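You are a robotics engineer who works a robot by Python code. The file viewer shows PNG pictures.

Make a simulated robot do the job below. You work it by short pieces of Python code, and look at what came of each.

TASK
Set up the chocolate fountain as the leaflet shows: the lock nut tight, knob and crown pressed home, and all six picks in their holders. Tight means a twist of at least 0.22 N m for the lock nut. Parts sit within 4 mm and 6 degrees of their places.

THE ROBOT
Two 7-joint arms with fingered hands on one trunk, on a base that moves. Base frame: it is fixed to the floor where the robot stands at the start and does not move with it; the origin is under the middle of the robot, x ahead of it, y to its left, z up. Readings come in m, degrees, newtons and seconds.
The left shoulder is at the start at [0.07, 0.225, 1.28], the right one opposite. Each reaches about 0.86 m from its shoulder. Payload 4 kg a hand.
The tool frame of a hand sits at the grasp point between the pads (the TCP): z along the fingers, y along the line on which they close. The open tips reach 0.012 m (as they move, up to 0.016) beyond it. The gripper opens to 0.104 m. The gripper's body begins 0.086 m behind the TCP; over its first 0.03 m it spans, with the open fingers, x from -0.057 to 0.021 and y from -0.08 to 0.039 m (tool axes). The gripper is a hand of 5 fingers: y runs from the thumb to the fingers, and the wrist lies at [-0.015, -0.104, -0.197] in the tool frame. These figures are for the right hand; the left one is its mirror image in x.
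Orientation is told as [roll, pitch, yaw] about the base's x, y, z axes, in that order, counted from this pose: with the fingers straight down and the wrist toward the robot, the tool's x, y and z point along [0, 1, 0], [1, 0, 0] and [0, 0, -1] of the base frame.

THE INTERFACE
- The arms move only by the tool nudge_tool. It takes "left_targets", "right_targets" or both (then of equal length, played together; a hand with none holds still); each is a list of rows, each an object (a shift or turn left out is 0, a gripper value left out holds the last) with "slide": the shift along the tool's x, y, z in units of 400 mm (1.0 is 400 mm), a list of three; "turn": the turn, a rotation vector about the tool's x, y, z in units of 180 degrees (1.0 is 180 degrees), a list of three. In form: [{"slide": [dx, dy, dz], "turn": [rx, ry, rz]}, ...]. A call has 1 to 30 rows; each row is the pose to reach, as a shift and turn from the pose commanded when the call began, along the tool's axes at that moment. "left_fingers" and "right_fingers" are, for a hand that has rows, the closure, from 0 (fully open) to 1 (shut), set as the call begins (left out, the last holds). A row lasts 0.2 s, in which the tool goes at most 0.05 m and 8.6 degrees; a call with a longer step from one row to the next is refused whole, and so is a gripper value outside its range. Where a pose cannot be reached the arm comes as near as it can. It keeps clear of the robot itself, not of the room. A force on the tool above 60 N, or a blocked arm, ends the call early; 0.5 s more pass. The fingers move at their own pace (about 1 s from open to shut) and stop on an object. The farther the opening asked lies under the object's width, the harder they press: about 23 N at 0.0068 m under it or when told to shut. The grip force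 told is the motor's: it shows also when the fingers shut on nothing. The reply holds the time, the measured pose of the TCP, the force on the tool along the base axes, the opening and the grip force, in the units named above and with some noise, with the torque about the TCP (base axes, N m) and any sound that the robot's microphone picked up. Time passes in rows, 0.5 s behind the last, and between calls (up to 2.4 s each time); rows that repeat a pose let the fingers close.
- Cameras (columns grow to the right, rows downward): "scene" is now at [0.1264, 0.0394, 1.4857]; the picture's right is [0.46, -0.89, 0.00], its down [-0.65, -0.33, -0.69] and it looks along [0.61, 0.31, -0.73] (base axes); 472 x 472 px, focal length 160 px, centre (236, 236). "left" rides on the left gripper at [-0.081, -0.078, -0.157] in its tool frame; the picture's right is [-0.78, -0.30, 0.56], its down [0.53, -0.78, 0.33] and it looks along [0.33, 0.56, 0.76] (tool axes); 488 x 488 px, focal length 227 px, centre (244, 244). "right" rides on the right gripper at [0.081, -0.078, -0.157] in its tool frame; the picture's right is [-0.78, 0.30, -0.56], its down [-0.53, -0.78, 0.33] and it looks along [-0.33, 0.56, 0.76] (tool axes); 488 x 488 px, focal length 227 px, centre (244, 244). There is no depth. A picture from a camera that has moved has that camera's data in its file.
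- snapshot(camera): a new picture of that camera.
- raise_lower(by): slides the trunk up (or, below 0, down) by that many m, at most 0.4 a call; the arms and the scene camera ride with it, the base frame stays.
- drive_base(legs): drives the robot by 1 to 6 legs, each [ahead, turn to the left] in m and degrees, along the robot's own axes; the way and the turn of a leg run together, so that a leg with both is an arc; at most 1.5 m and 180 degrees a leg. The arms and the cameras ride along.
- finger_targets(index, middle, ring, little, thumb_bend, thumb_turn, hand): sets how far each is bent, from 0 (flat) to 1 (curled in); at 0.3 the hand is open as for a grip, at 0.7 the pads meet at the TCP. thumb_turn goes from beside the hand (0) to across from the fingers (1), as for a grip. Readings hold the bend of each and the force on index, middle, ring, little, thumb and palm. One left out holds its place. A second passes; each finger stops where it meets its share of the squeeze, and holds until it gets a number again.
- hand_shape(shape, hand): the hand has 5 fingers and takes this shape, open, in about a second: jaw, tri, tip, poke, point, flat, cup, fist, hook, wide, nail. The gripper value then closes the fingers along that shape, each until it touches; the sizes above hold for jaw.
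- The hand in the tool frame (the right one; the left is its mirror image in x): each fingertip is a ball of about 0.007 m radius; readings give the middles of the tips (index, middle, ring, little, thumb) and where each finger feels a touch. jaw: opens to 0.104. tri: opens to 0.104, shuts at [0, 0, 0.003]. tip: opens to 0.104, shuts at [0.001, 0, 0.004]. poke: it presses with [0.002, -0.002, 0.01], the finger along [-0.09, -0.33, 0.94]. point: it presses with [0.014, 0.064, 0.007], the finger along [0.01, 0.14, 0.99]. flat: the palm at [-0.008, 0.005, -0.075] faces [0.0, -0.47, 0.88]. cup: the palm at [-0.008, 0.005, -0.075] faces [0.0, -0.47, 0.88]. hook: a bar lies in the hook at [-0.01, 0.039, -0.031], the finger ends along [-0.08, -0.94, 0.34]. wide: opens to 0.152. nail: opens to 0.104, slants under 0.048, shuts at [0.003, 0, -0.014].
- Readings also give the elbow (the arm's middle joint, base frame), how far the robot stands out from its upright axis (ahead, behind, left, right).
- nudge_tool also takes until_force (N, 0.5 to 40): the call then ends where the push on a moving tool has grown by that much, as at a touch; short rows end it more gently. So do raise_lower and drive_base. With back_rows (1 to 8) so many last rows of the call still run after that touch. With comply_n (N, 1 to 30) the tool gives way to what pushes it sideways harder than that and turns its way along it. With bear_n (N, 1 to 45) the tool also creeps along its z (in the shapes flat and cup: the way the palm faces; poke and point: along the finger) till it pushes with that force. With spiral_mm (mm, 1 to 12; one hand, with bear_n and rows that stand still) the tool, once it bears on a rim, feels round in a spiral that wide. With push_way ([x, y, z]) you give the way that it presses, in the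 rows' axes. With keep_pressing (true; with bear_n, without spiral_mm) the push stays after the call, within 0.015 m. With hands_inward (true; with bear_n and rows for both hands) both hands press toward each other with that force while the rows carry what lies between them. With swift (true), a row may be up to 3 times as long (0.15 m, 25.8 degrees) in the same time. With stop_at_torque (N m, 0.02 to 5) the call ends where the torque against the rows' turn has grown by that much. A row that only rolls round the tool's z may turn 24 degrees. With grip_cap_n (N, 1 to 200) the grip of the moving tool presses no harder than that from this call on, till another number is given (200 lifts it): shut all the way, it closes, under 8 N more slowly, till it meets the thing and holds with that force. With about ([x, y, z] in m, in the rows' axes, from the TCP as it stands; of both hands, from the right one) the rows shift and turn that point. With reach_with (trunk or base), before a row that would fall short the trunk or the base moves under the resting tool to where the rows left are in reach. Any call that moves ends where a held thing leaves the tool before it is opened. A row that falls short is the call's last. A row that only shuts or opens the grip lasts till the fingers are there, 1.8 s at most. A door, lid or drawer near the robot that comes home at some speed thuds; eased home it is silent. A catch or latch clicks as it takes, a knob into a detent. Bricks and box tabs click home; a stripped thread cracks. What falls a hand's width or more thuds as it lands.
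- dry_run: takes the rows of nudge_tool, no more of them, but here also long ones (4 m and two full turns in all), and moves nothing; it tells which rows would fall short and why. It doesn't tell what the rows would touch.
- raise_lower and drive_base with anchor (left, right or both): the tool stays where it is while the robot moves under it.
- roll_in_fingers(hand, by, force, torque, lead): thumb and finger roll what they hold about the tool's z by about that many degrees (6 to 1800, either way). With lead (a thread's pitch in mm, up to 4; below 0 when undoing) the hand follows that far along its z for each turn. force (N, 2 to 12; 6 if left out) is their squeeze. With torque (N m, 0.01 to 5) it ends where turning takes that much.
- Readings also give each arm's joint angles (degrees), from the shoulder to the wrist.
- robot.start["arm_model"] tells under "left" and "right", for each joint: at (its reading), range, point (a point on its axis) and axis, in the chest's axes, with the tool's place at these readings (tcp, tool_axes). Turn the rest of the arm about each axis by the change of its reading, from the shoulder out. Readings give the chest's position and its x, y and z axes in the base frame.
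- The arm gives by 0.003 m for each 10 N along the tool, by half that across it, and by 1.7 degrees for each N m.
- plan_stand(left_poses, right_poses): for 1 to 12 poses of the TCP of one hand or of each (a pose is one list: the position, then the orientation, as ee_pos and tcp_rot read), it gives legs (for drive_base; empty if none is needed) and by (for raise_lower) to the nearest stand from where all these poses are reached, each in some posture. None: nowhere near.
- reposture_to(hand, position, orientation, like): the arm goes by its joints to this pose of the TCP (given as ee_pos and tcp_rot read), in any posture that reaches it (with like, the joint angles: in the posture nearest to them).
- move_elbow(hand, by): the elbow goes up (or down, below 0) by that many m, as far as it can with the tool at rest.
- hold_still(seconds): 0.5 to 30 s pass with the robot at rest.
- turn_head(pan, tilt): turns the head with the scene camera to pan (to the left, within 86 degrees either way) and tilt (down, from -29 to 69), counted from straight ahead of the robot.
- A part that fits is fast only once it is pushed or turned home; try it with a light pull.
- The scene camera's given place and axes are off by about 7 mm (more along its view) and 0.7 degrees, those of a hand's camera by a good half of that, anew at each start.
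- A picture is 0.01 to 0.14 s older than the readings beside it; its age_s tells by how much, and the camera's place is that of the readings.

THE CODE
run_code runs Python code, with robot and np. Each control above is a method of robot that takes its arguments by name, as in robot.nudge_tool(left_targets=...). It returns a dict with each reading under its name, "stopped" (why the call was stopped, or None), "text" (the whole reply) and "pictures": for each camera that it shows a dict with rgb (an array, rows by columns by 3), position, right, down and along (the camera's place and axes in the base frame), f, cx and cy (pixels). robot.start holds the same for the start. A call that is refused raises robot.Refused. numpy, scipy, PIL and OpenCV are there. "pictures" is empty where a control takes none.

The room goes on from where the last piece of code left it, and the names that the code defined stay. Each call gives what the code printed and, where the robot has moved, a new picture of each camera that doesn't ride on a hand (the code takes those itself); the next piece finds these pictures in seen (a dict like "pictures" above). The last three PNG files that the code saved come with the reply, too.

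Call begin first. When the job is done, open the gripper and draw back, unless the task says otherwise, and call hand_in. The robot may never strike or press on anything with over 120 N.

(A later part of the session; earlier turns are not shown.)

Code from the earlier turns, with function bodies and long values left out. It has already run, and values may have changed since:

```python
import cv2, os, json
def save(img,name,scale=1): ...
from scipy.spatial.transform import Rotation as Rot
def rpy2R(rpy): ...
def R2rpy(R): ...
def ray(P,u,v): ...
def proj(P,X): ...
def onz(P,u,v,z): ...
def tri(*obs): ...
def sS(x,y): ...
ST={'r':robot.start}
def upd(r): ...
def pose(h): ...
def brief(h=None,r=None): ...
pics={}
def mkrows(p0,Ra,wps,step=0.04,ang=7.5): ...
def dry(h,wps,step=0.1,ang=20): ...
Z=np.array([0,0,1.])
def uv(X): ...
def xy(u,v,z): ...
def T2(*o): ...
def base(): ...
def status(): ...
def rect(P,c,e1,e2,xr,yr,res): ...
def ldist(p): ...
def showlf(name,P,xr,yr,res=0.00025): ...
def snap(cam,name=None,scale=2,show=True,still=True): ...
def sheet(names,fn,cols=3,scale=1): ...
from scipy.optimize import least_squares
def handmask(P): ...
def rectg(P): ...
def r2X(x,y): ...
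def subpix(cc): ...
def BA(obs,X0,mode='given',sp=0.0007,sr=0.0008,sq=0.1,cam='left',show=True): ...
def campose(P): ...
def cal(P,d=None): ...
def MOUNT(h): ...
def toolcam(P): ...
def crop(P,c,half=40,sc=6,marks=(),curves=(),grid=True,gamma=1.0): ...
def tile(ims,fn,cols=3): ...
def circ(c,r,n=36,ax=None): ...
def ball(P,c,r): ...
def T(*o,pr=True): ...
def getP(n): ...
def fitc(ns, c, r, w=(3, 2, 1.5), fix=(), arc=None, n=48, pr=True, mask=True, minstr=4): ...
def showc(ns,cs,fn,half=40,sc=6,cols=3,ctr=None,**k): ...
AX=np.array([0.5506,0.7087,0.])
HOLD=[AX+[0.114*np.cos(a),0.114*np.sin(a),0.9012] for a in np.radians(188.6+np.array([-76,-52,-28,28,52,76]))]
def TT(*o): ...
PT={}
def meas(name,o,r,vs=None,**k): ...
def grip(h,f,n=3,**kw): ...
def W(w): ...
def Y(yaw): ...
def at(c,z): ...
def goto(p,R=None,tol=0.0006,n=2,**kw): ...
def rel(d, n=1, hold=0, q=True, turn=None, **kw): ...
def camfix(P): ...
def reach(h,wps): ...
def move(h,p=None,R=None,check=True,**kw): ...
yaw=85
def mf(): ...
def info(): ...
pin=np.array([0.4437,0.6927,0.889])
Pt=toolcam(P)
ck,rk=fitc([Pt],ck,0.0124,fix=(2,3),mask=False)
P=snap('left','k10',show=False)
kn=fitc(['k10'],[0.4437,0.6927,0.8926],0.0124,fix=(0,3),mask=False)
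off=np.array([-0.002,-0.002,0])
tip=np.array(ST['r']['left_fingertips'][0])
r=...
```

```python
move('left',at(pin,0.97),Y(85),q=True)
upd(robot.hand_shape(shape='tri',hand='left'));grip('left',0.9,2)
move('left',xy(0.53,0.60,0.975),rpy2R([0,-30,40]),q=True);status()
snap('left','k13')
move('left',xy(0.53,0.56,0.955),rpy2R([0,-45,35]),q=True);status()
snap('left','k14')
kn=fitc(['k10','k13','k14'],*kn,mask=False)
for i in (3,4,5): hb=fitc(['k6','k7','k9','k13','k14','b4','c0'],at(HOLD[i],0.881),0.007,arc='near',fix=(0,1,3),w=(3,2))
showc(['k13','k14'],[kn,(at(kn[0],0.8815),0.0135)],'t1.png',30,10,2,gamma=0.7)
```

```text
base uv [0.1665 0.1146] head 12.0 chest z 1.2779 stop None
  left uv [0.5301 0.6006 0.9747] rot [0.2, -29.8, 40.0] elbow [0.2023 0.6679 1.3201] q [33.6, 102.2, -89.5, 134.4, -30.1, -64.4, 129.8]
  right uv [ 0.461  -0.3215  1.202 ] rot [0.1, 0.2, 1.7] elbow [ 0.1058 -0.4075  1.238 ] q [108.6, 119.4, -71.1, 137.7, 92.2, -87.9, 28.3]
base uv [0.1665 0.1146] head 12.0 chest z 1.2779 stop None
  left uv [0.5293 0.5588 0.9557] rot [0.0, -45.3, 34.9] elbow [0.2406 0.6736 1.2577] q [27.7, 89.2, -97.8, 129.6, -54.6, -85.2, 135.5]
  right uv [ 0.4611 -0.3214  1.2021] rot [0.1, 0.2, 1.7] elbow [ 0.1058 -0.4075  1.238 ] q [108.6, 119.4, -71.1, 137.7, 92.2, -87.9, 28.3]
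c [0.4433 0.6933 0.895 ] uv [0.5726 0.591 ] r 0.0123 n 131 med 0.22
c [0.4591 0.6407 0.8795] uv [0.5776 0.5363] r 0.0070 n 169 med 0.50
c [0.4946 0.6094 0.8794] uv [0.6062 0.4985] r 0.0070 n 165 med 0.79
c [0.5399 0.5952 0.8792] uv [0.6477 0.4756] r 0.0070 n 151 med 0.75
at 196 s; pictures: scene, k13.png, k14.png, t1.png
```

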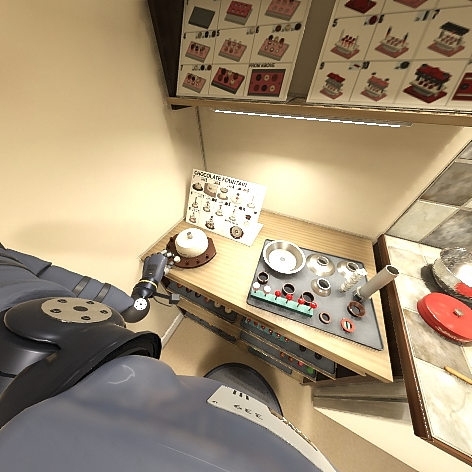

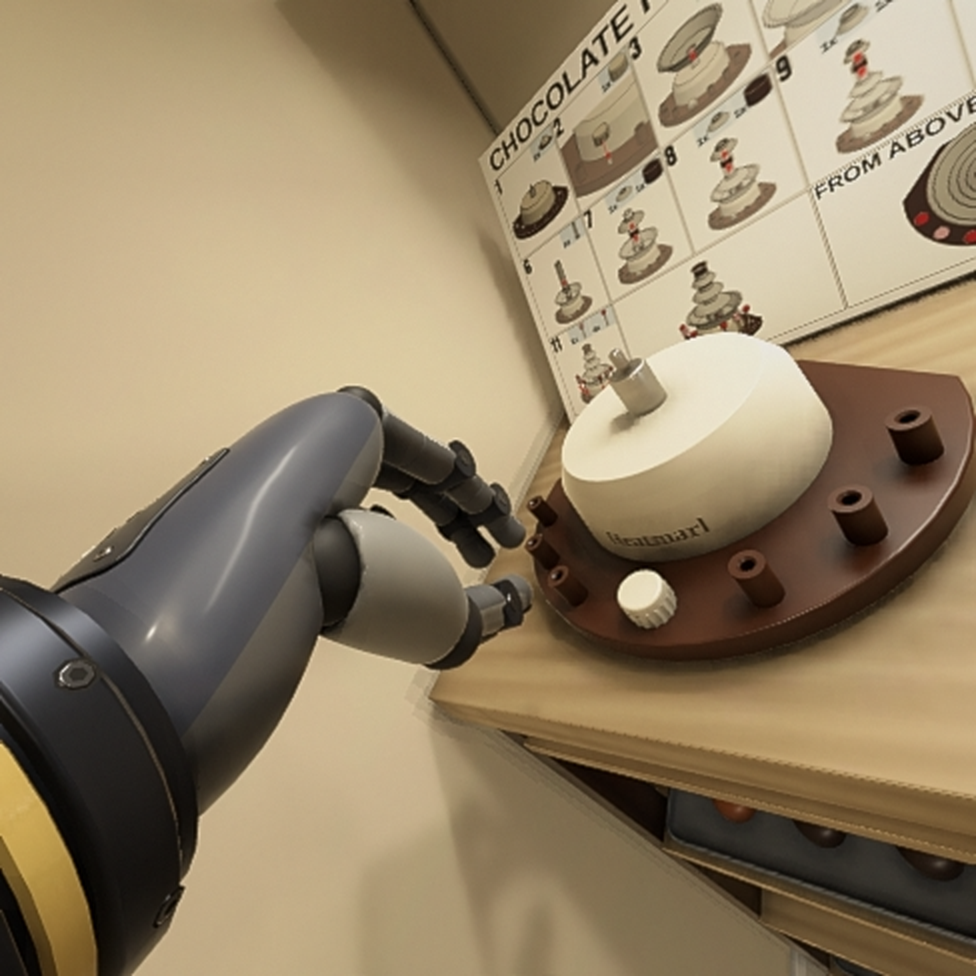

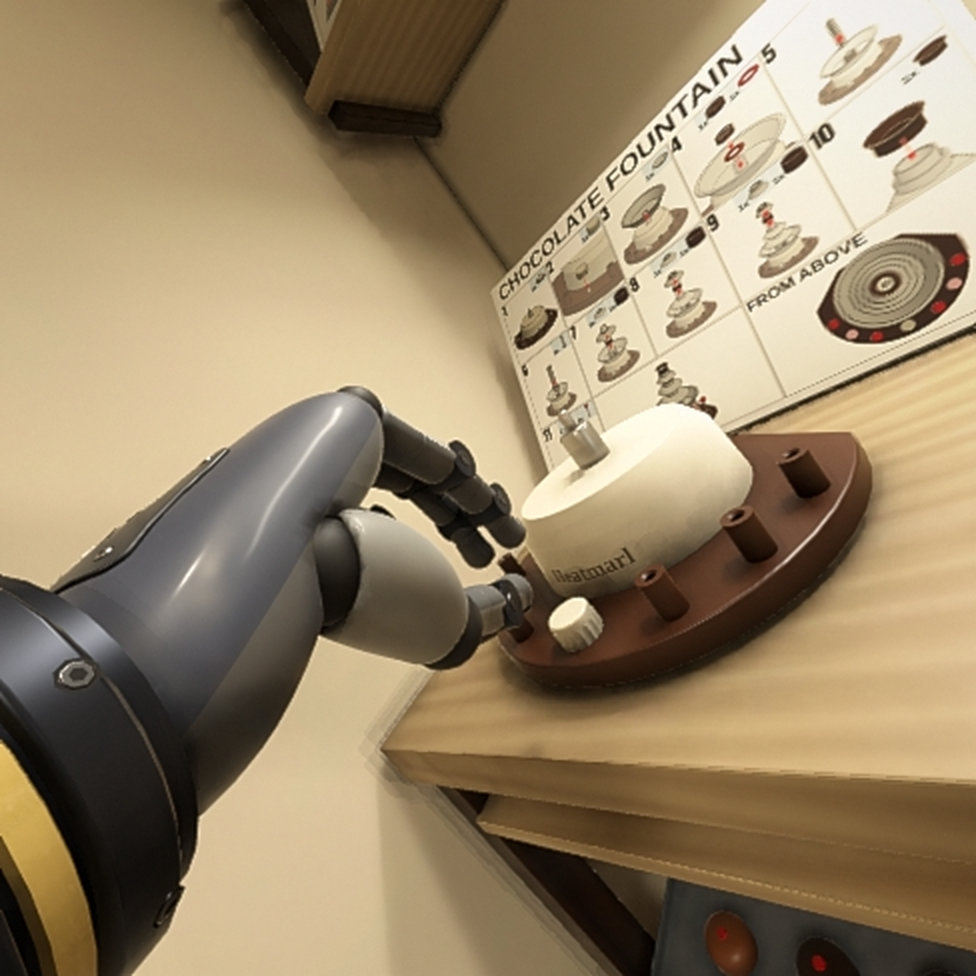

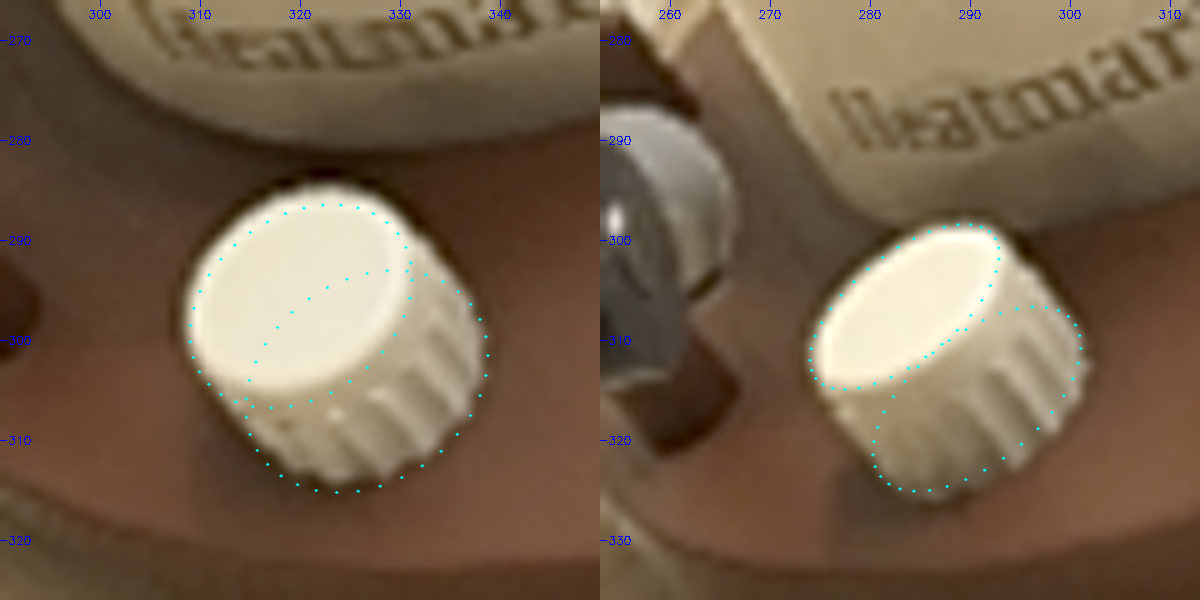

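```python
def side(P,x):
    im=rect(toolcam(P),np.array([x,0,0]),np.array([0,1.,0]),np.array([0,0,-1.]),(-0.08,0.08),(-0.025,0.1),0.00025).copy()
    for y in range(-80,81,10): cv2.line(im,((y+80)*4,0),((y+80)*4,8 if y%50 else 499),(0,255,0),1);cv2.putText(im,str(y),((y+80)*4-10,20),0,0.35,(0,255,0),1)
    for z in range(-100,25,10): cv2.line(im,(0,(z+100)*4),(8 if z%50 else 639,(z+100)*4),(0,255,0),1);cv2.putText(im,str(z),(10,(z+100)*4+4),0,0.35,(0,255,0),1)
    return im
tile([side(pics['k3'],-0.012),side(pics['k3'],-0.004),side(pics['sh_tip'],-0.004),side(pics['k14'],-0.012)],'t1.png',2)
move('left',xy(0.53,0.60,0.975),rpy2R([0,-30,40]),q=True)
move('left',xy(0.56,0.59,0.975),rpy2R([0,0,60]),q=True)
move('left',at(pin,0.95),Y(80),q=True);status()
```

```text
base uv [0.1665 0.1146] head 12.1 chest z 1.2779 stop None
  left uv [0.5707 0.591  0.9518] rot [-0.3, 0.0, 80.0] elbow [0.2755 0.6729 1.2418] q [43.2, 83.4, -66.3, 121.5, 38.0, -86.4, 113.7]
  right uv [ 0.4614 -0.3214  1.2019] rot [0.1, 0.2, 1.7] elbow [ 0.1058 -0.4075  1.238 ] q [108.6, 119.4, -71.1, 137.7, 92.2, -87.9, 28.3]
at 199 s; pictures: scene, t1.png
```

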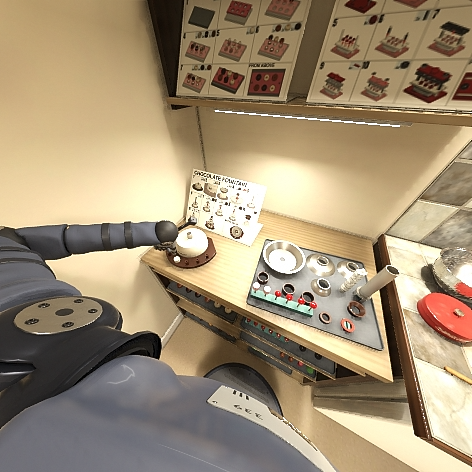

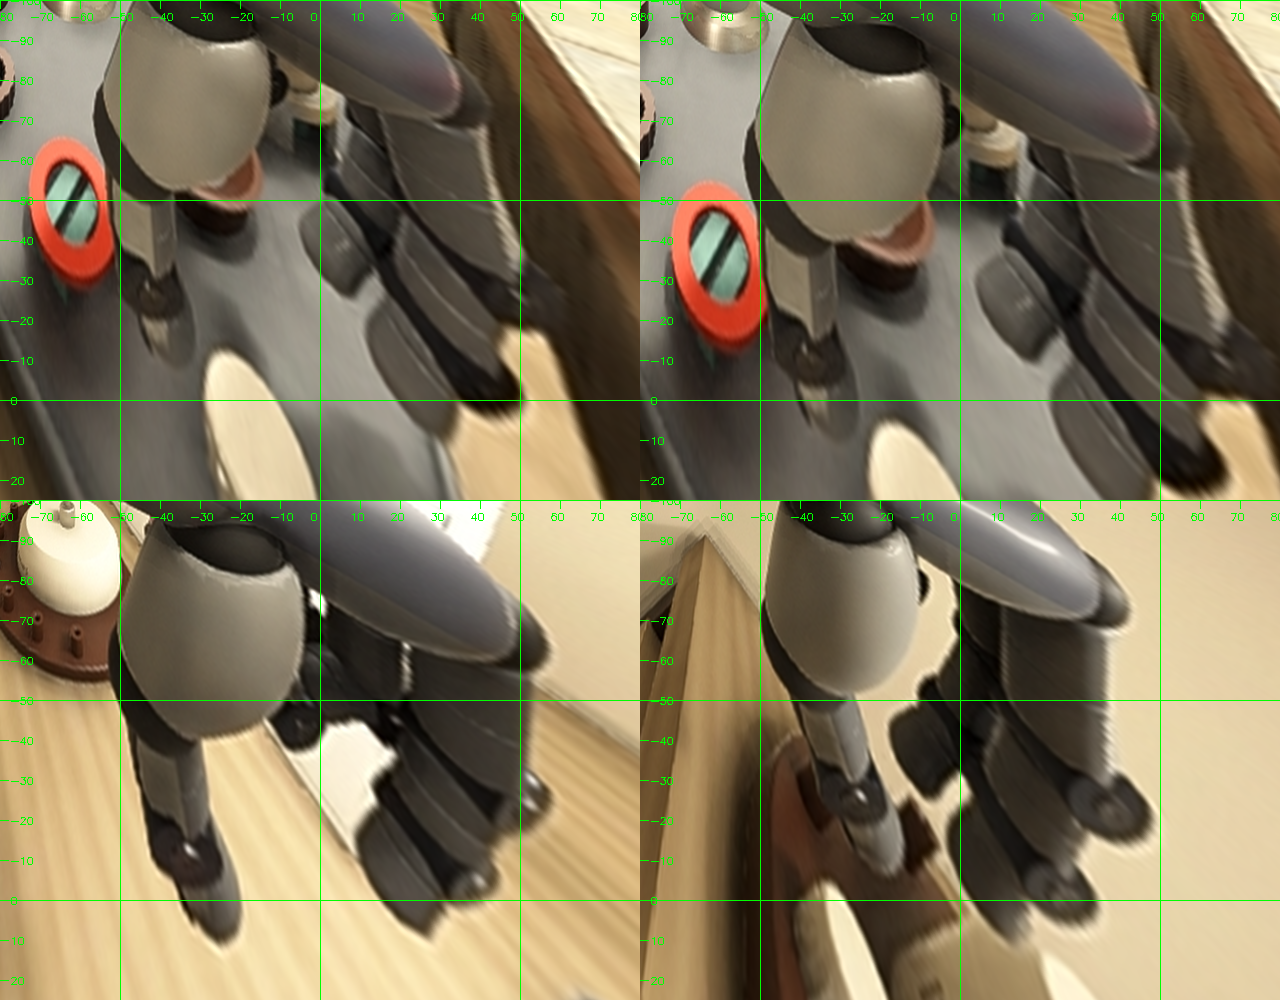

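```python
grip('left',W(0.034),3)
goto(at(pin,0.915)-0.001*Y(80)[:,1],Y(80))
r=rel([0,0,-0.019],8,until_force=2);info()
grip('left',1.0,5,grip_cap_n=10);info()
f0=mf();print(f0)
for i in range(4):
    r=rel([0,0,0.001],1,hold=2);f=mf();print(f,r['left_ee_pos'])
    if f[2]<-2.5: break
info()
```

```text
[]
left t 205.3 p [0.445, 0.6927, 0.8957] rot [0.2, 0.1, 80.3] F [0.0, -1.0, 0.3] T [0.01, 0.02, -0.02] w 0.0327 g 0.0 ff [0.1, 0.3, 0.0, 0.1, 0.0, 0.1] stop None
   touch [None, [0.0081, 0.0465, -0.0059], None, None, None] meanF None
[]
left t 207.5 p [0.4433, 0.6928, 0.8953] rot [0.1, 0.1, 80.3] F [0.6, 0.9, 0.9] T [0.03, 0.02, 0.01] w 0.0176 g 10.4 ff [5.5, 5.0, 0.0, 0.0, 8.5, 0.0] stop None
   touch [[-0.0075, 0.0113, 0.0045], [0.0068, 0.0111, 0.0059], None, None, [-0.0001, -0.0121, 0.0029]] meanF [0.24, 0.93, 0.37]
[0.38 1.61 0.39]
[ 1.34  1.4  -1.17] [0.4431, 0.6927, 0.8956]
[ 0.95  0.35 -4.42] [0.4445, 0.6938, 0.8966]
[]
left t 210.9 p [0.4444, 0.6938, 0.8966] rot [0.1, 0.1, 80.3] F [1.7, 0.7, -4.3] T [0.06, 0.02, -0.07] w 0.0172 g 9.7 ff [5.2, 3.6, 0.0, 0.0, 7.8, 0.0] stop None
   touch [[-0.0077, 0.0111, 0.0052], [0.0058, 0.0111, 0.0055], None, None, [-0.0007, -0.0112, 0.0034]] meanF [0.95, 0.35, -4.42]
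at 211 s; pictures: scene
```

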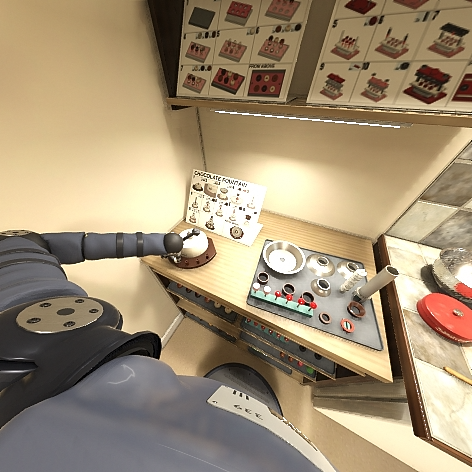

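```python
rel([0,0,-0.0015])
grip('left',W(0.028),3);info()
rel([0,0,0.03],4);info()
move('left',at(pin,1.0),Y(70),q=True)
snap('left','k15',show=False);fitc(['k15'],*kn,fix=(2,3),mask=False)
PT['rimin']=fitc(['c0','c1','c2','c3','c4','c5'],PT['rim'][0],0.087,w=(2,1.5))
bc=np.array([0.7516,0.3105,0.866])
byaw=-43.5
bd=np.array([np.cos(np.radians(byaw)),np.sin(np.radians(byaw)),0])
RB=rpy2R([0,-45,byaw]);gp=at(bc,0.889)-0.0828*bd
pre=gp-0.06*RB[:,2]+[0,0,0.02]
print(uv(gp),uv(pre))
print(reach('left',[(xy(0.66,0.40,1.03),rpy2R([0,-15,10])),(pre+[0,0,0.04],RB),(gp,RB)]))
move('left',xy(0.66,0.40,1.03),rpy2R([0,-15,10]),q=True);status()
move('left',pre+[0,0,0.04],RB,f=W(0.024),q=True);status()
snap('left','w0')
```

```text
[]
left t 213.3 p [0.4441, 0.6935, 0.8965] rot [0.1, 0.1, 80.3] F [-0.6, 0.0, 0.2] T [-0.01, -0.01, -0.02] w 0.0282 g 0.0 ff [0.0, 0.1, 0.1, 0.0, 0.0, 0.0] stop None
   touch None meanF [0.33, 0.41, 0.06]
[]
left t 214.6 p [0.4437, 0.6922, 0.9262] rot [0.1, 0.1, 80.3] F [-0.5, 0.1, -0.5] T [-0.03, 0.01, 0.02] w 0.0282 g 0.1 ff [0.0, 0.0, 0.0, 0.0, 0.1, 0.1] stop None
   touch None meanF None
c [0.4437 0.6935 0.895 ] uv [0.573  0.5911] r 0.0123 n 46 med 0.06
c [0.7512 0.3104 0.8979] uv [0.798  0.1544] r 0.0848 n 216 med 0.23
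[0.7509 0.2222 0.889 ] [0.7266 0.257  0.9514]
(True, 'every row is in reach')
base uv [0.1665 0.1146] head 12.0 chest z 1.2776 stop None
  left uv [0.6619 0.4007 1.0374] rot [-0.2, -15.4, 10.2] elbow [0.3145 0.6613 1.2236] q [51.3, 75.9, -65.1, 132.4, 27.5, -59.0, 68.2]
  right uv [ 0.4613 -0.3217  1.202 ] rot [0.1, 0.2, 1.6] elbow [ 0.1034 -0.4079  1.2393] q [108.5, 119.4, -71.0, 137.7, 92.3, -87.9, 28.4]
base uv [0.1665 0.1146] head 12.1 chest z 1.2786 stop None
  left uv [0.7263 0.2562 0.9886] rot [0.5, -44.8, -43.8] elbow [0.3784 0.6158 1.1574] q [48.3, 57.8, -74.5, 97.6, 4.2, 17.2, 57.6]
  right uv [ 0.4608 -0.3215  1.2021] rot [0.0, 0.2, 1.6] elbow [ 0.1034 -0.4079  1.2393] q [108.5, 119.4, -71.0, 137.7, 92.3, -87.9, 28.4]
at 221 s; pictures: scene, w0.png
```

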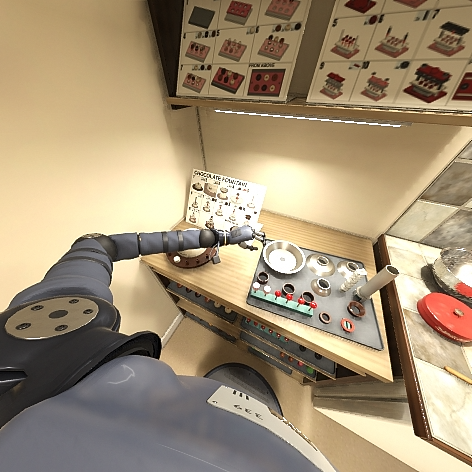

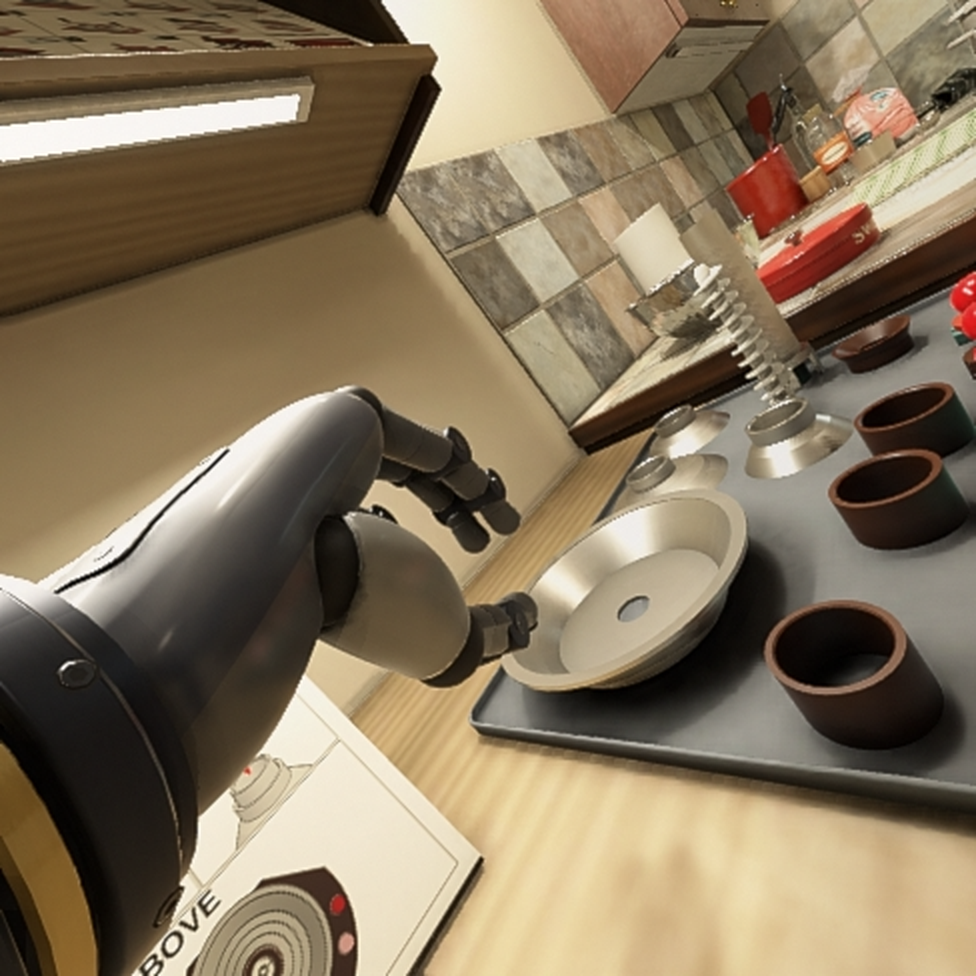

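```python
gp=at(bc,0.8895)-0.084*bd
wd=np.array([0.6*bd[0],0.6*bd[1],-0.8])
goto(gp-0.04*wd,RB);snap('left','w1',show=False)
fitc(['w1'],*PT['rim'],fix=(2,3));fitc(['w0'],*PT['rim'],fix=(2,3))
r=move('left',gp,RB,step=0.004,until_force=2.5);info()
snap('left','w2');print(np.linalg.norm((pose('left')[0]-bc)[:2]))
```

```text
c [0.7545 0.3062 0.898 ] uv [0.8004 0.1496] r 0.0951 n 21 med 0.19
c [0.754  0.3078 0.898 ] uv [0.8002 0.1513] r 0.0951 n 31 med 0.03
left t 226.3 p [0.6916, 0.3678, 0.8916] rot [0.4, -44.6, -43.6] F [0.0, 1.3, 1.0] T [0.02, 0.0, -0.02] w 0.0238 g 0.0 ff [0.1, 0.0, 0.0, 0.1, 0.5, 0.1] stop stopped in row 10 (left hand): the force on the tool changed by as much as was asked; the commanded pose now lies on the row's line, as far along as the tool got
!! stopped in row 10 (left hand): the force on the tool changed by as much as was asked; the commanded pose now lies on the row's line, as far along as the tool got
["stopped in row 10 (left hand): the force on the tool changed by as much as was asked; the commanded pose now lies on the row's line, as far along as the tool got"]
left t 226.3 p [0.6916, 0.3678, 0.8916] rot [0.4, -44.6, -43.6] F [0.0, 1.3, 1.0] T [0.02, 0.0, -0.02] w 0.0238 g 0.0 ff [0.1, 0.0, 0.0, 0.1, 0.5, 0.1] stop stopped in row 10 (left hand): the force on the tool changed by as much as was asked; the commanded pose now lies on the row's line, as far along as the tool got
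   touch [None, None, None, None, [-0.0004, -0.0358, -0.0096]] meanF None
0.08303469154516085
at 227 s; pictures: scene, w2.png
```

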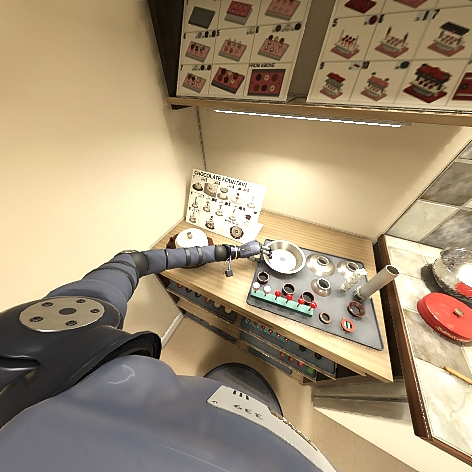

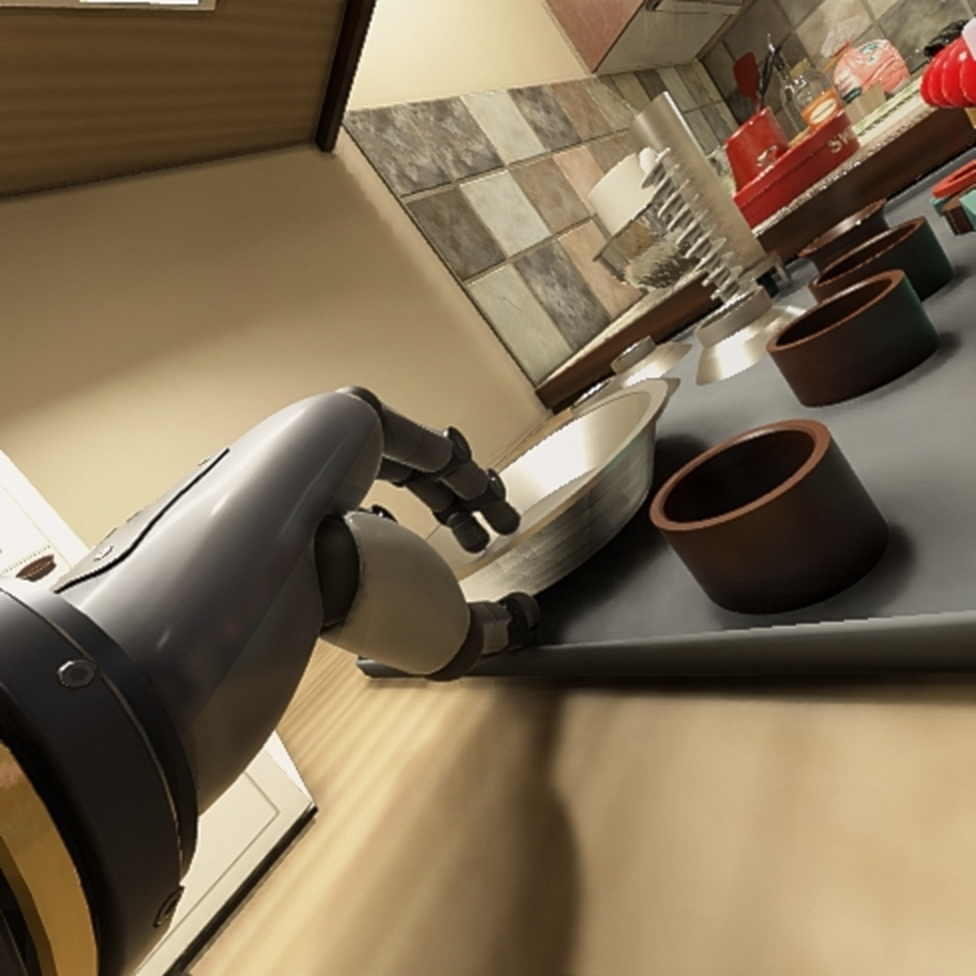

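```python
grip('left',W(0.017),3);info()
r=rel(0.004*np.array([0.56*bd[0],0.56*bd[1],-0.83]),4,until_force=2);info()
f0=mf()
grip('left',1.0,8,grip_cap_n=200);info()
snap('left','w3',show=False)
rel([0,0,0.02],8);info();print(mf(),ST['r']['left_ft_torque'])
snap('left','w4');info()
```

```text
[]
left t 228.0 p [0.6918, 0.3677, 0.8914] rot [0.3, -44.8, -43.7] F [0.3, 0.1, 0.0] T [0.05, 0.0, -0.03] w 0.0165 g 0.1 ff [0.0, 0.0, 0.0, 0.0, 0.0, 0.0] stop None
   touch None meanF [-0.16, -0.09, 0.2]
[]
left t 229.1 p [0.6927, 0.3652, 0.8898] rot [0.3, -44.8, -43.7] F [-1.1, 0.7, 1.1] T [-0.03, -0.01, -0.02] w 0.0165 g 0.0 ff [0.1, 0.0, 0.0, 0.1, 0.0, 0.0] stop None
   touch None meanF None
[]
left t 232.3 p [0.6931, 0.3652, 0.8897] rot [0.2, -44.8, -43.6] F [1.6, 1.2, 1.6] T [-0.04, 0.06, 0.06] w 0.0001 g 23.2 ff [16.5, 10.0, 0.0, 0.1, 24.0, 0.0] stop None
   touch [[-0.0139, 0.0001, 0.0028], [0.0061, 0.0011, 0.0039], None, None, [-0.0018, -0.0019, 0.0029]] meanF [0.64, 0.06, 0.84]
[]
left t 234.9 p [0.6932, 0.3658, 0.9063] rot [0.3, -44.6, -43.7] F [-0.2, -0.8, -1.1] T [0.05, 0.02, -0.03] w 0.0001 g 23.1 ff [12.0, 11.1, 0.0, 0.0, 22.8, 0.0] stop None
   touch [[-0.0061, 0.001, 0.0034], [0.0066, 0.0014, 0.003], None, None, [-0.0008, -0.0022, 0.004]] meanF None
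[ 0.2  -0.46 -1.52] [0.02, 0.02, -0.02]
[]
left t 236.0 p [0.693, 0.3659, 0.9061] rot [0.3, -44.7, -43.7] F [0.3, 1.2, -0.8] T [0.0, 0.02, 0.01] w 0.0001 g 22.5 ff [11.5, 10.4, 0.0, 0.0, 22.6, 0.0] stop None
   touch [[-0.0076, 0.0016, 0.0033], [0.008, 0.0018, 0.0027], None, None, [-0.0007, -0.0014, 0.0041]] meanF [-0.03, -0.05, -1.09]
at 236 s; pictures: scene, w4.png
```

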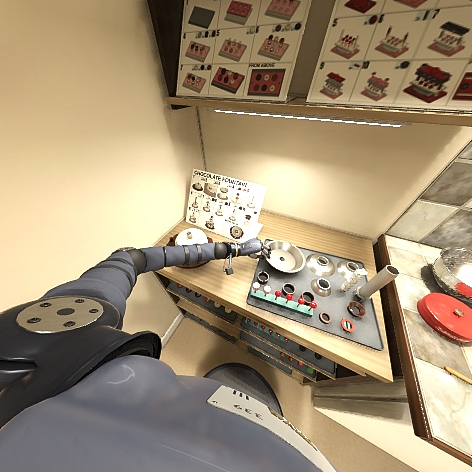

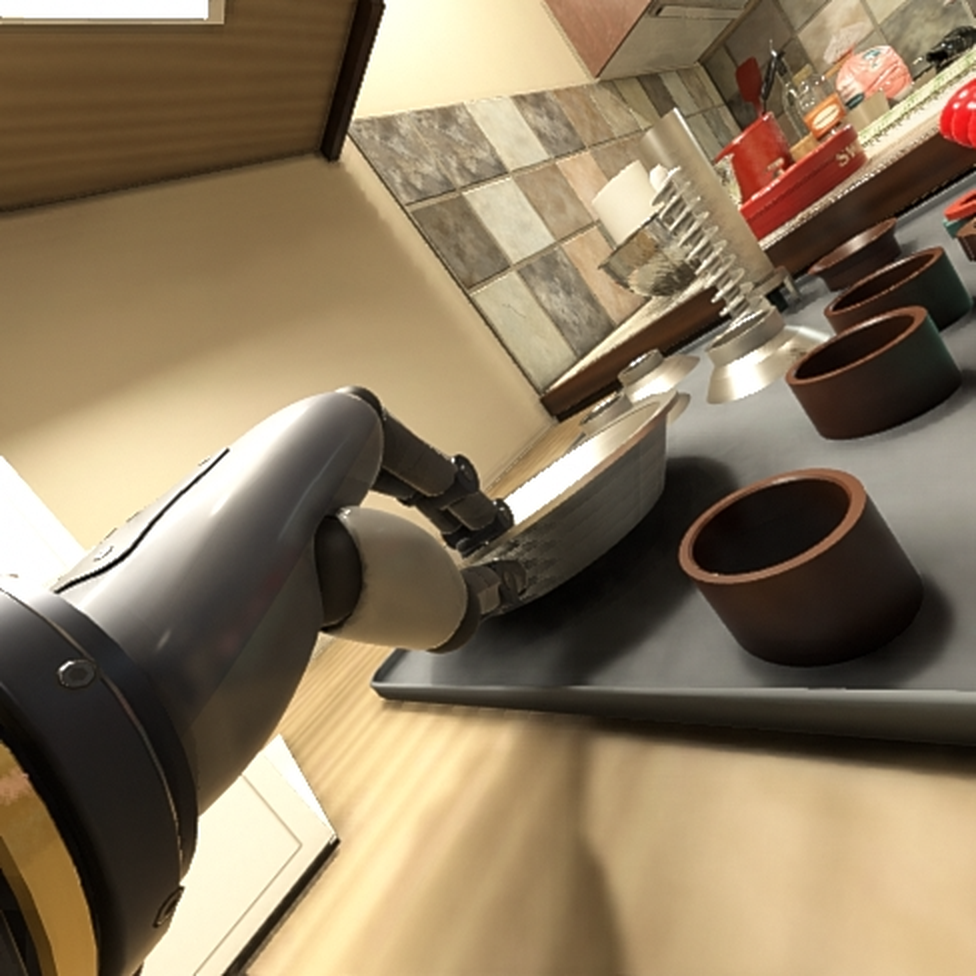

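```python
rel([0,0,0.05],10);snap('left','w5',show=False);info()
def bowlcurves(P,c,ax):
    ax=np.array(ax)/np.linalg.norm(ax)
    return [proj(P,circ(c+h*ax,r,60,ax)) for r,h in [(0.095,0.032),(0.0848,0.032),(0.0655,-0.0025),(0.0125,0)]]
P3=pics['w3'];c3=P3['tR'].T@(bc-P3['tp']);a3=P3['tR'].T@Z;print(c3,a3)
tile([crop(toolcam(pics[n]),(285,245),75,5,curves=bowlcurves(toolcam(pics[n]),c3,a3),gamma=0.7) for n in ['w3','w4','w5']]+[crop(toolcam(pics['w5']),(285,245),75,5,gamma=0.7)],'t1.png',2)
```

```text
[]
left t 239.6 p [0.6917, 0.3657, 0.9584] rot [0.3, -44.7, -43.6] F [0.3, 0.5, -3.2] T [0.14, 0.14, 0.0] w 0.0001 g 23.1 ff [20.4, 12.5, 0.0, 0.0, 26.6, 0.0] stop None
   touch [[-0.0122, 0.005, -0.0044], [0.0096, 0.0033, 0.0028], None, None, [-0.0004, -0.0023, 0.0041]] meanF [-0.18, -0.06, -2.78]
[0.0005 0.0401 0.0734] [ 0.0025  0.7046 -0.7096]
at 240 s; pictures: scene, t1.png
```

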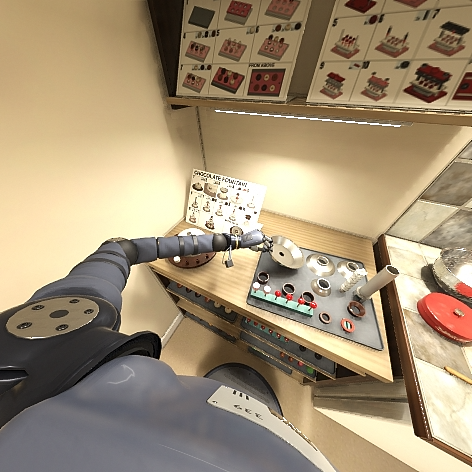

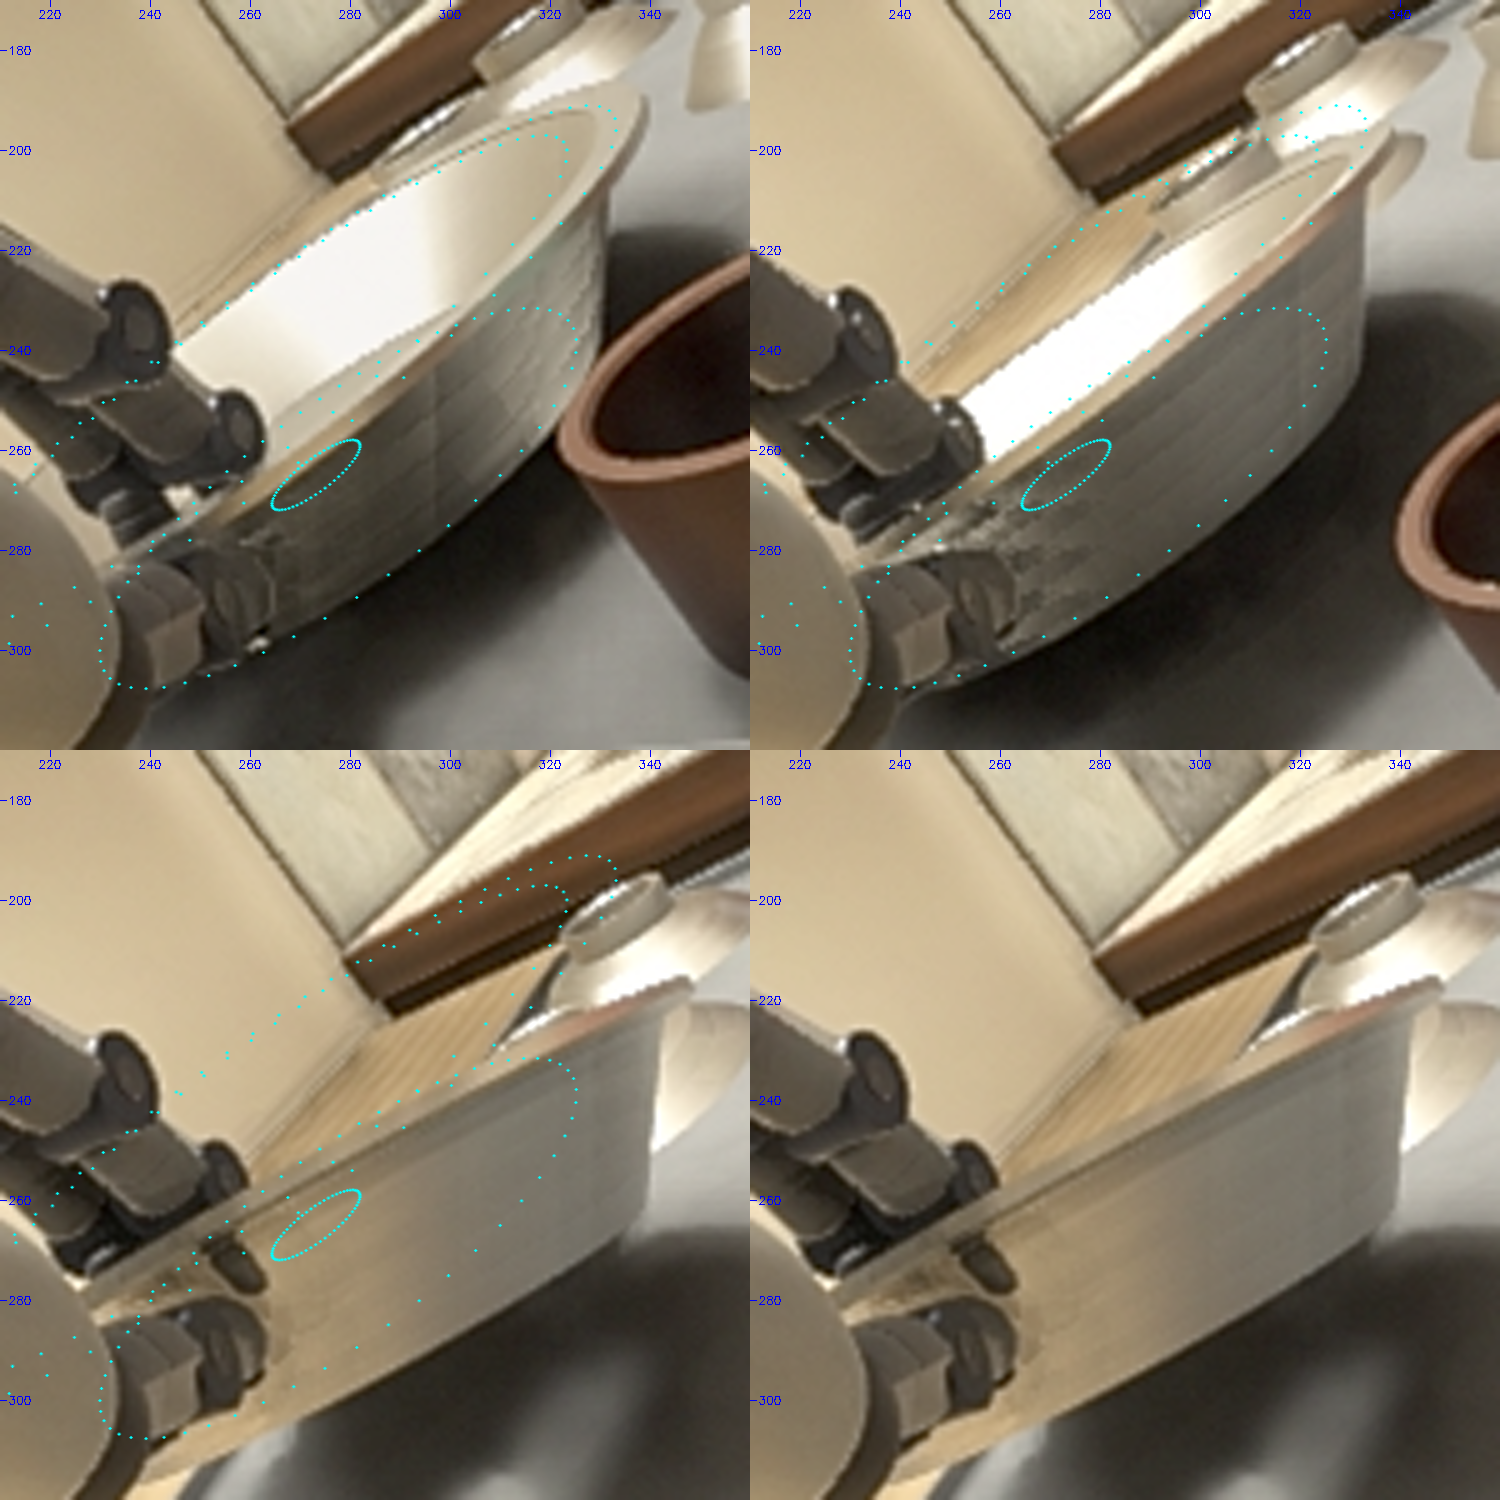

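```python
rel([0,0,0.04],10);snap('left','w6',show=False);info()
def rotax(a,b):
    v=np.array([np.tan(a),np.tan(b),1.]);return v/np.linalg.norm(v)
def distc(P,c,ax,r,q):
    cu=proj(P,circ(c,r,720,ax)); return np.array([np.sqrt(((cu-p)**2).sum(1).min()) for p in q])
Pt=toolcam(pics['w6'])
save(crop(Pt,(285,255),75,8,gamma=0.7),'t1.png')
```

```text
[]
left t 242.5 p [0.6927, 0.3663, 0.9986] rot [0.3, -44.7, -43.6] F [-0.8, -0.1, -2.4] T [0.15, 0.13, -0.03] w 0.0001 g 23.1 ff [20.2, 12.3, 0.0, 0.0, 26.0, 0.0] stop None
   touch [[-0.0117, 0.0052, -0.0049], [0.0083, 0.0033, 0.0011], None, None, [-0.0008, -0.0019, 0.0036]] meanF [-0.16, -0.12, -2.89]
at 243 s; pictures: scene, t1.png
```

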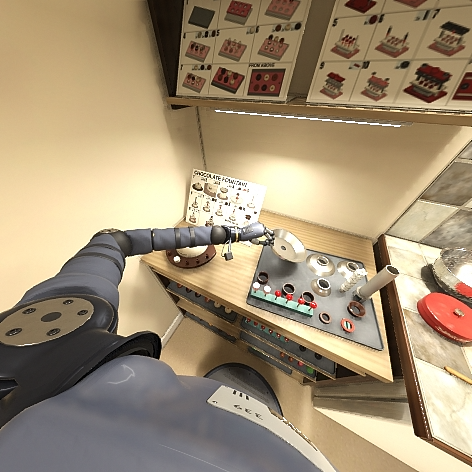

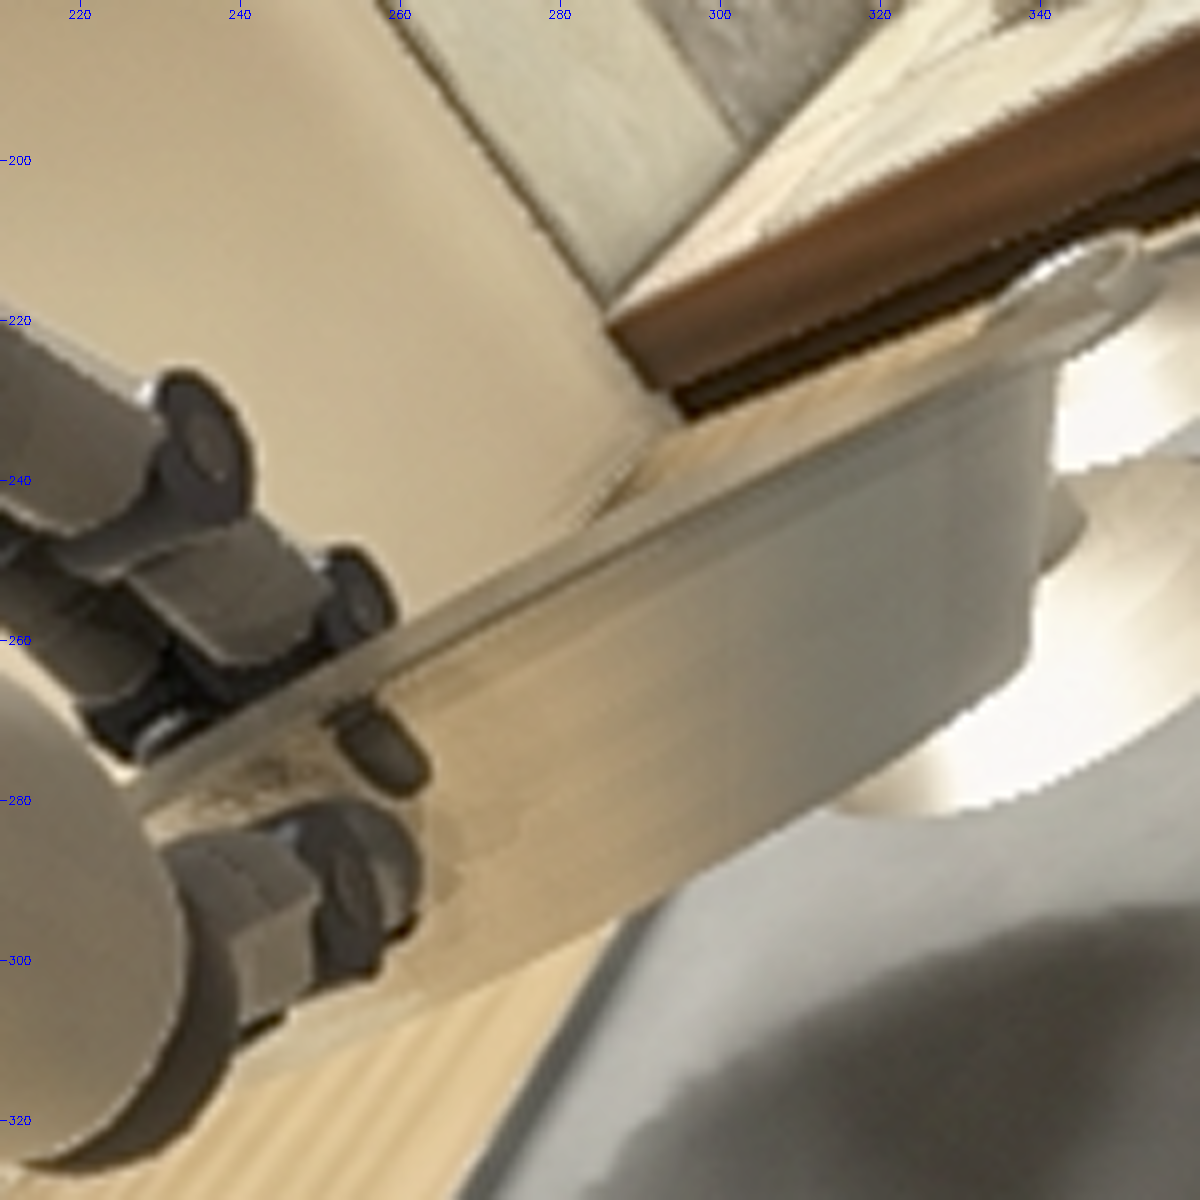

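```python
ob_=fitc(['w0','w1','w2'],at(bc,0.8635),0.066,arc='near',fix=(0,1),w=(4,3,2))
def fitsil(P,sets,c0,ax0,prior=None):
    ax0=np.array(ax0)/np.linalg.norm(ax0);e1=np.cross(ax0,[1,0,0.]);e1/=np.linalg.norm(e1);e2=np.cross(ax0,e1)
    def un(x):
        a=ax0+x[3]*e1+x[4]*e2;return x[:3],a/np.linalg.norm(a)
    def f(x):
        c,a=un(x);o=[]
        for (r,h),q in sets:
            cu=proj(P,circ(c+h*a,r,360,a)).astype(np.float32)
            hull=cv2.convexHull(cu)
            o+= [cv2.pointPolygonTest(hull,(float(u),float(v)),True) for u,v in q]
        if prior: o+=list(prior(c,a))
        return np.array(o)
    s=least_squares(f,np.r_[c0,0,0],diff_step=None,x_scale=[1e-3]*3+[0.01]*2,jac=lambda x:np.stack([(f(x+d)-f(x-d))/(2*np.abs(d).sum()) for d in np.diag([1e-4]*3+[1e-3]*2)],1))
    print(s.fun.round(1));return un(s.x)
def wallprior(c,a):
    d=np.array([0,-0.0005,0.0035])-c;h=d@a;r=np.linalg.norm(d-h*a)
    return [(r-(0.0651+0.672*h))*1000,(h-0.021)*300]
Rr=Rot.from_rotvec([np.radians(-20),0,0]).as_matrix()
sets=[((0.095,0.032),[(226,277),(260,258),(280,246.5),(300,236.5),(320,227.5),(348.2,216.3)]),((ob_[1],ob_[0][2]-0.866),[(243,314),(265,305.5),(290,293),(312,282),(330,269.5),(338,262)])]
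cb,ab=fitsil(Pt,sets,Rr@c3,Rr@a3,wallprior);print(cb,ab,np.degrees(np.arccos(ab@a3)))
save(crop(Pt,(285,255),75,6,gamma=0.7,curves=bowlcurves(Pt,cb,ab)),'t1.png')
```

```text
c [0.7516 0.3105 0.8646] uv [0.7984 0.1544] r 0.0656 n 54 med 0.55
[-0.6 -0.1 -0.7 -0.2  0.7  1.  -1.6  0.2  1.  -0.4 -0.7 -0.9 -0.5  0.7]
[-0.0002  0.0214  0.0842] [-0.0829  0.85   -0.5203] 14.559573484766606
at 243 s; pictures: t1.png
```

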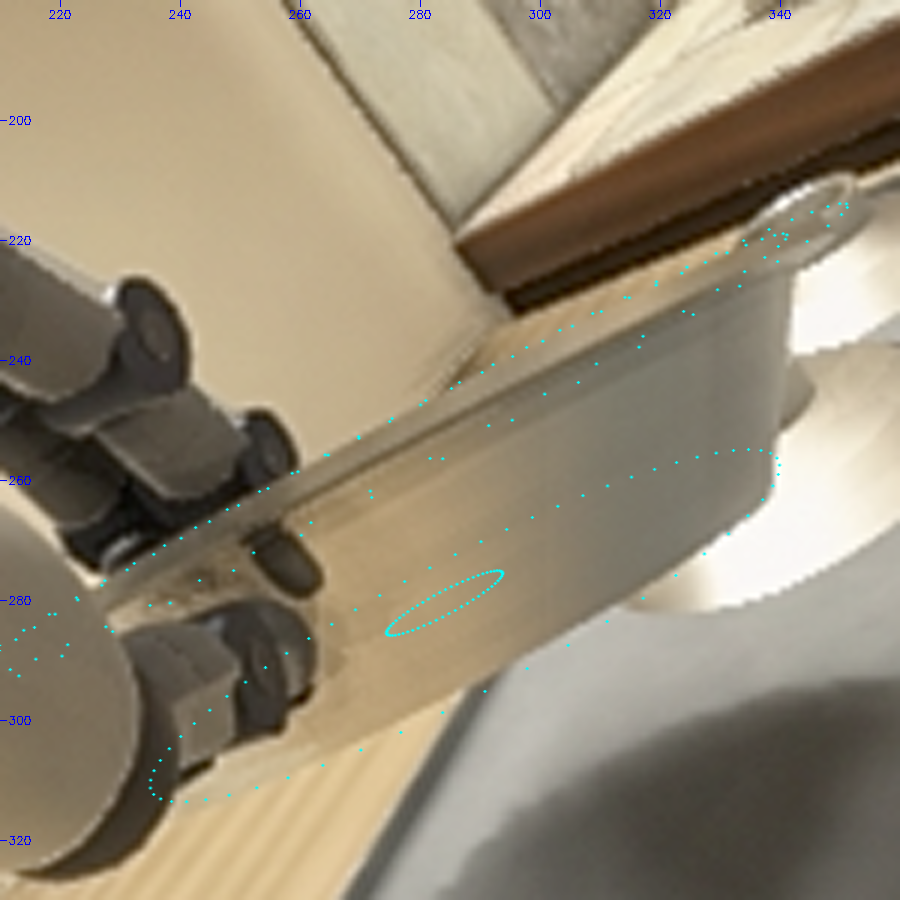

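```python
def bowlpose(c,yaw,pit=-62):
    Rm=rpy2R([0,pit,yaw]);return np.array(c)-Rm@cb,Rm
Rr=Rot.from_rotvec([np.radians(-17),0,0]).as_matrix();cb=Rr@(c3-[0,0,0.0035])+[0,0,0.0035];ab=Rr@a3
w1=bowlpose(xy(0.76,0.2,1.02),-43);w2=bowlpose(xy(0.70,0.40,1.02),-15);w3=bowlpose(at(AX,1.01),5)
print(reach('left',[w1,w2,w3]))
for w in (w1,w2,w3):
    move('left',*w,step=0.015,ang=3,q=True);info()
status()
print(reach('right',[(xy(0.58,0.0,1.22),Y(30)),(xy(0.62,0.36,1.15),Y(60))]))
```

```text
(True, 'every row is in reach')
[]
left t 244.2 p [0.6456, 0.4007, 0.9924] rot [-0.3, -62.3, -43.2] F [-0.5, 0.8, -3.3] T [0.15, 0.11, 0.03] w 0.0001 g 23.2 ff [7.8, 16.8, 0.0, 0.0, 25.4, 0.1] stop None
   touch [[-0.0079, 0.0039, -0.0052], [0.0108, 0.0059, 0.0034], None, None, [0.0053, -0.0013, 0.0049]] meanF None
[]
left t 247.3 p [0.5292, 0.552, 0.9987] rot [-0.1, -61.9, -14.8] F [0.8, -0.4, -3.3] T [0.03, 0.18, -0.02] w 0.0001 g 23.5 ff [11.4, 18.1, 0.1, 0.1, 29.8, 0.0] stop None
   touch [[-0.0069, 0.0058, -0.004], [0.0088, 0.0038, 0.0014], None, None, [0.0036, -0.0011, 0.0037]] meanF None
[]
left t 249.9 p [0.4705, 0.6991, 0.9853] rot [-0.1, -62.3, 4.9] F [-0.7, -1.6, -0.7] T [0.1, 0.01, -0.11] w 0.0001 g 23.2 ff [6.0, 12.9, 0.0, 0.0, 18.9, 0.1] stop None
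   touch [[-0.0063, -0.002, 0.0027], [0.0096, 0.0027, 0.0057], None, None, [-0.0014, -0.0017, 0.0034]] meanF None
base uv [0.1665 0.1146] head 12.1 chest z 1.279 stop None
  left uv [0.6004 0.5913 0.9853] rot [-0.1, -62.3, 4.9] elbow [0.1156 0.6217 1.1481] q [-47.6, 57.3, 14.4, 100.9, 48.8, 39.4, 7.8]
  right uv [ 0.4608 -0.3215  1.202 ] rot [0.0, 0.2, 1.6] elbow [ 0.1058 -0.4063  1.2401] q [108.5, 119.5, -71.2, 137.8, 92.2, -87.8, 28.3]
(False, 'right hand would fall short: row 3 (row 3: joint 4 at its end (1 is at the shoulder); short by 0.059 m and 4.0 degrees; another posture of the arm reaches the last pose; with reach_with the robot looks for a place from which the rows are in reach)')
at 250 s; pictures: scene
```

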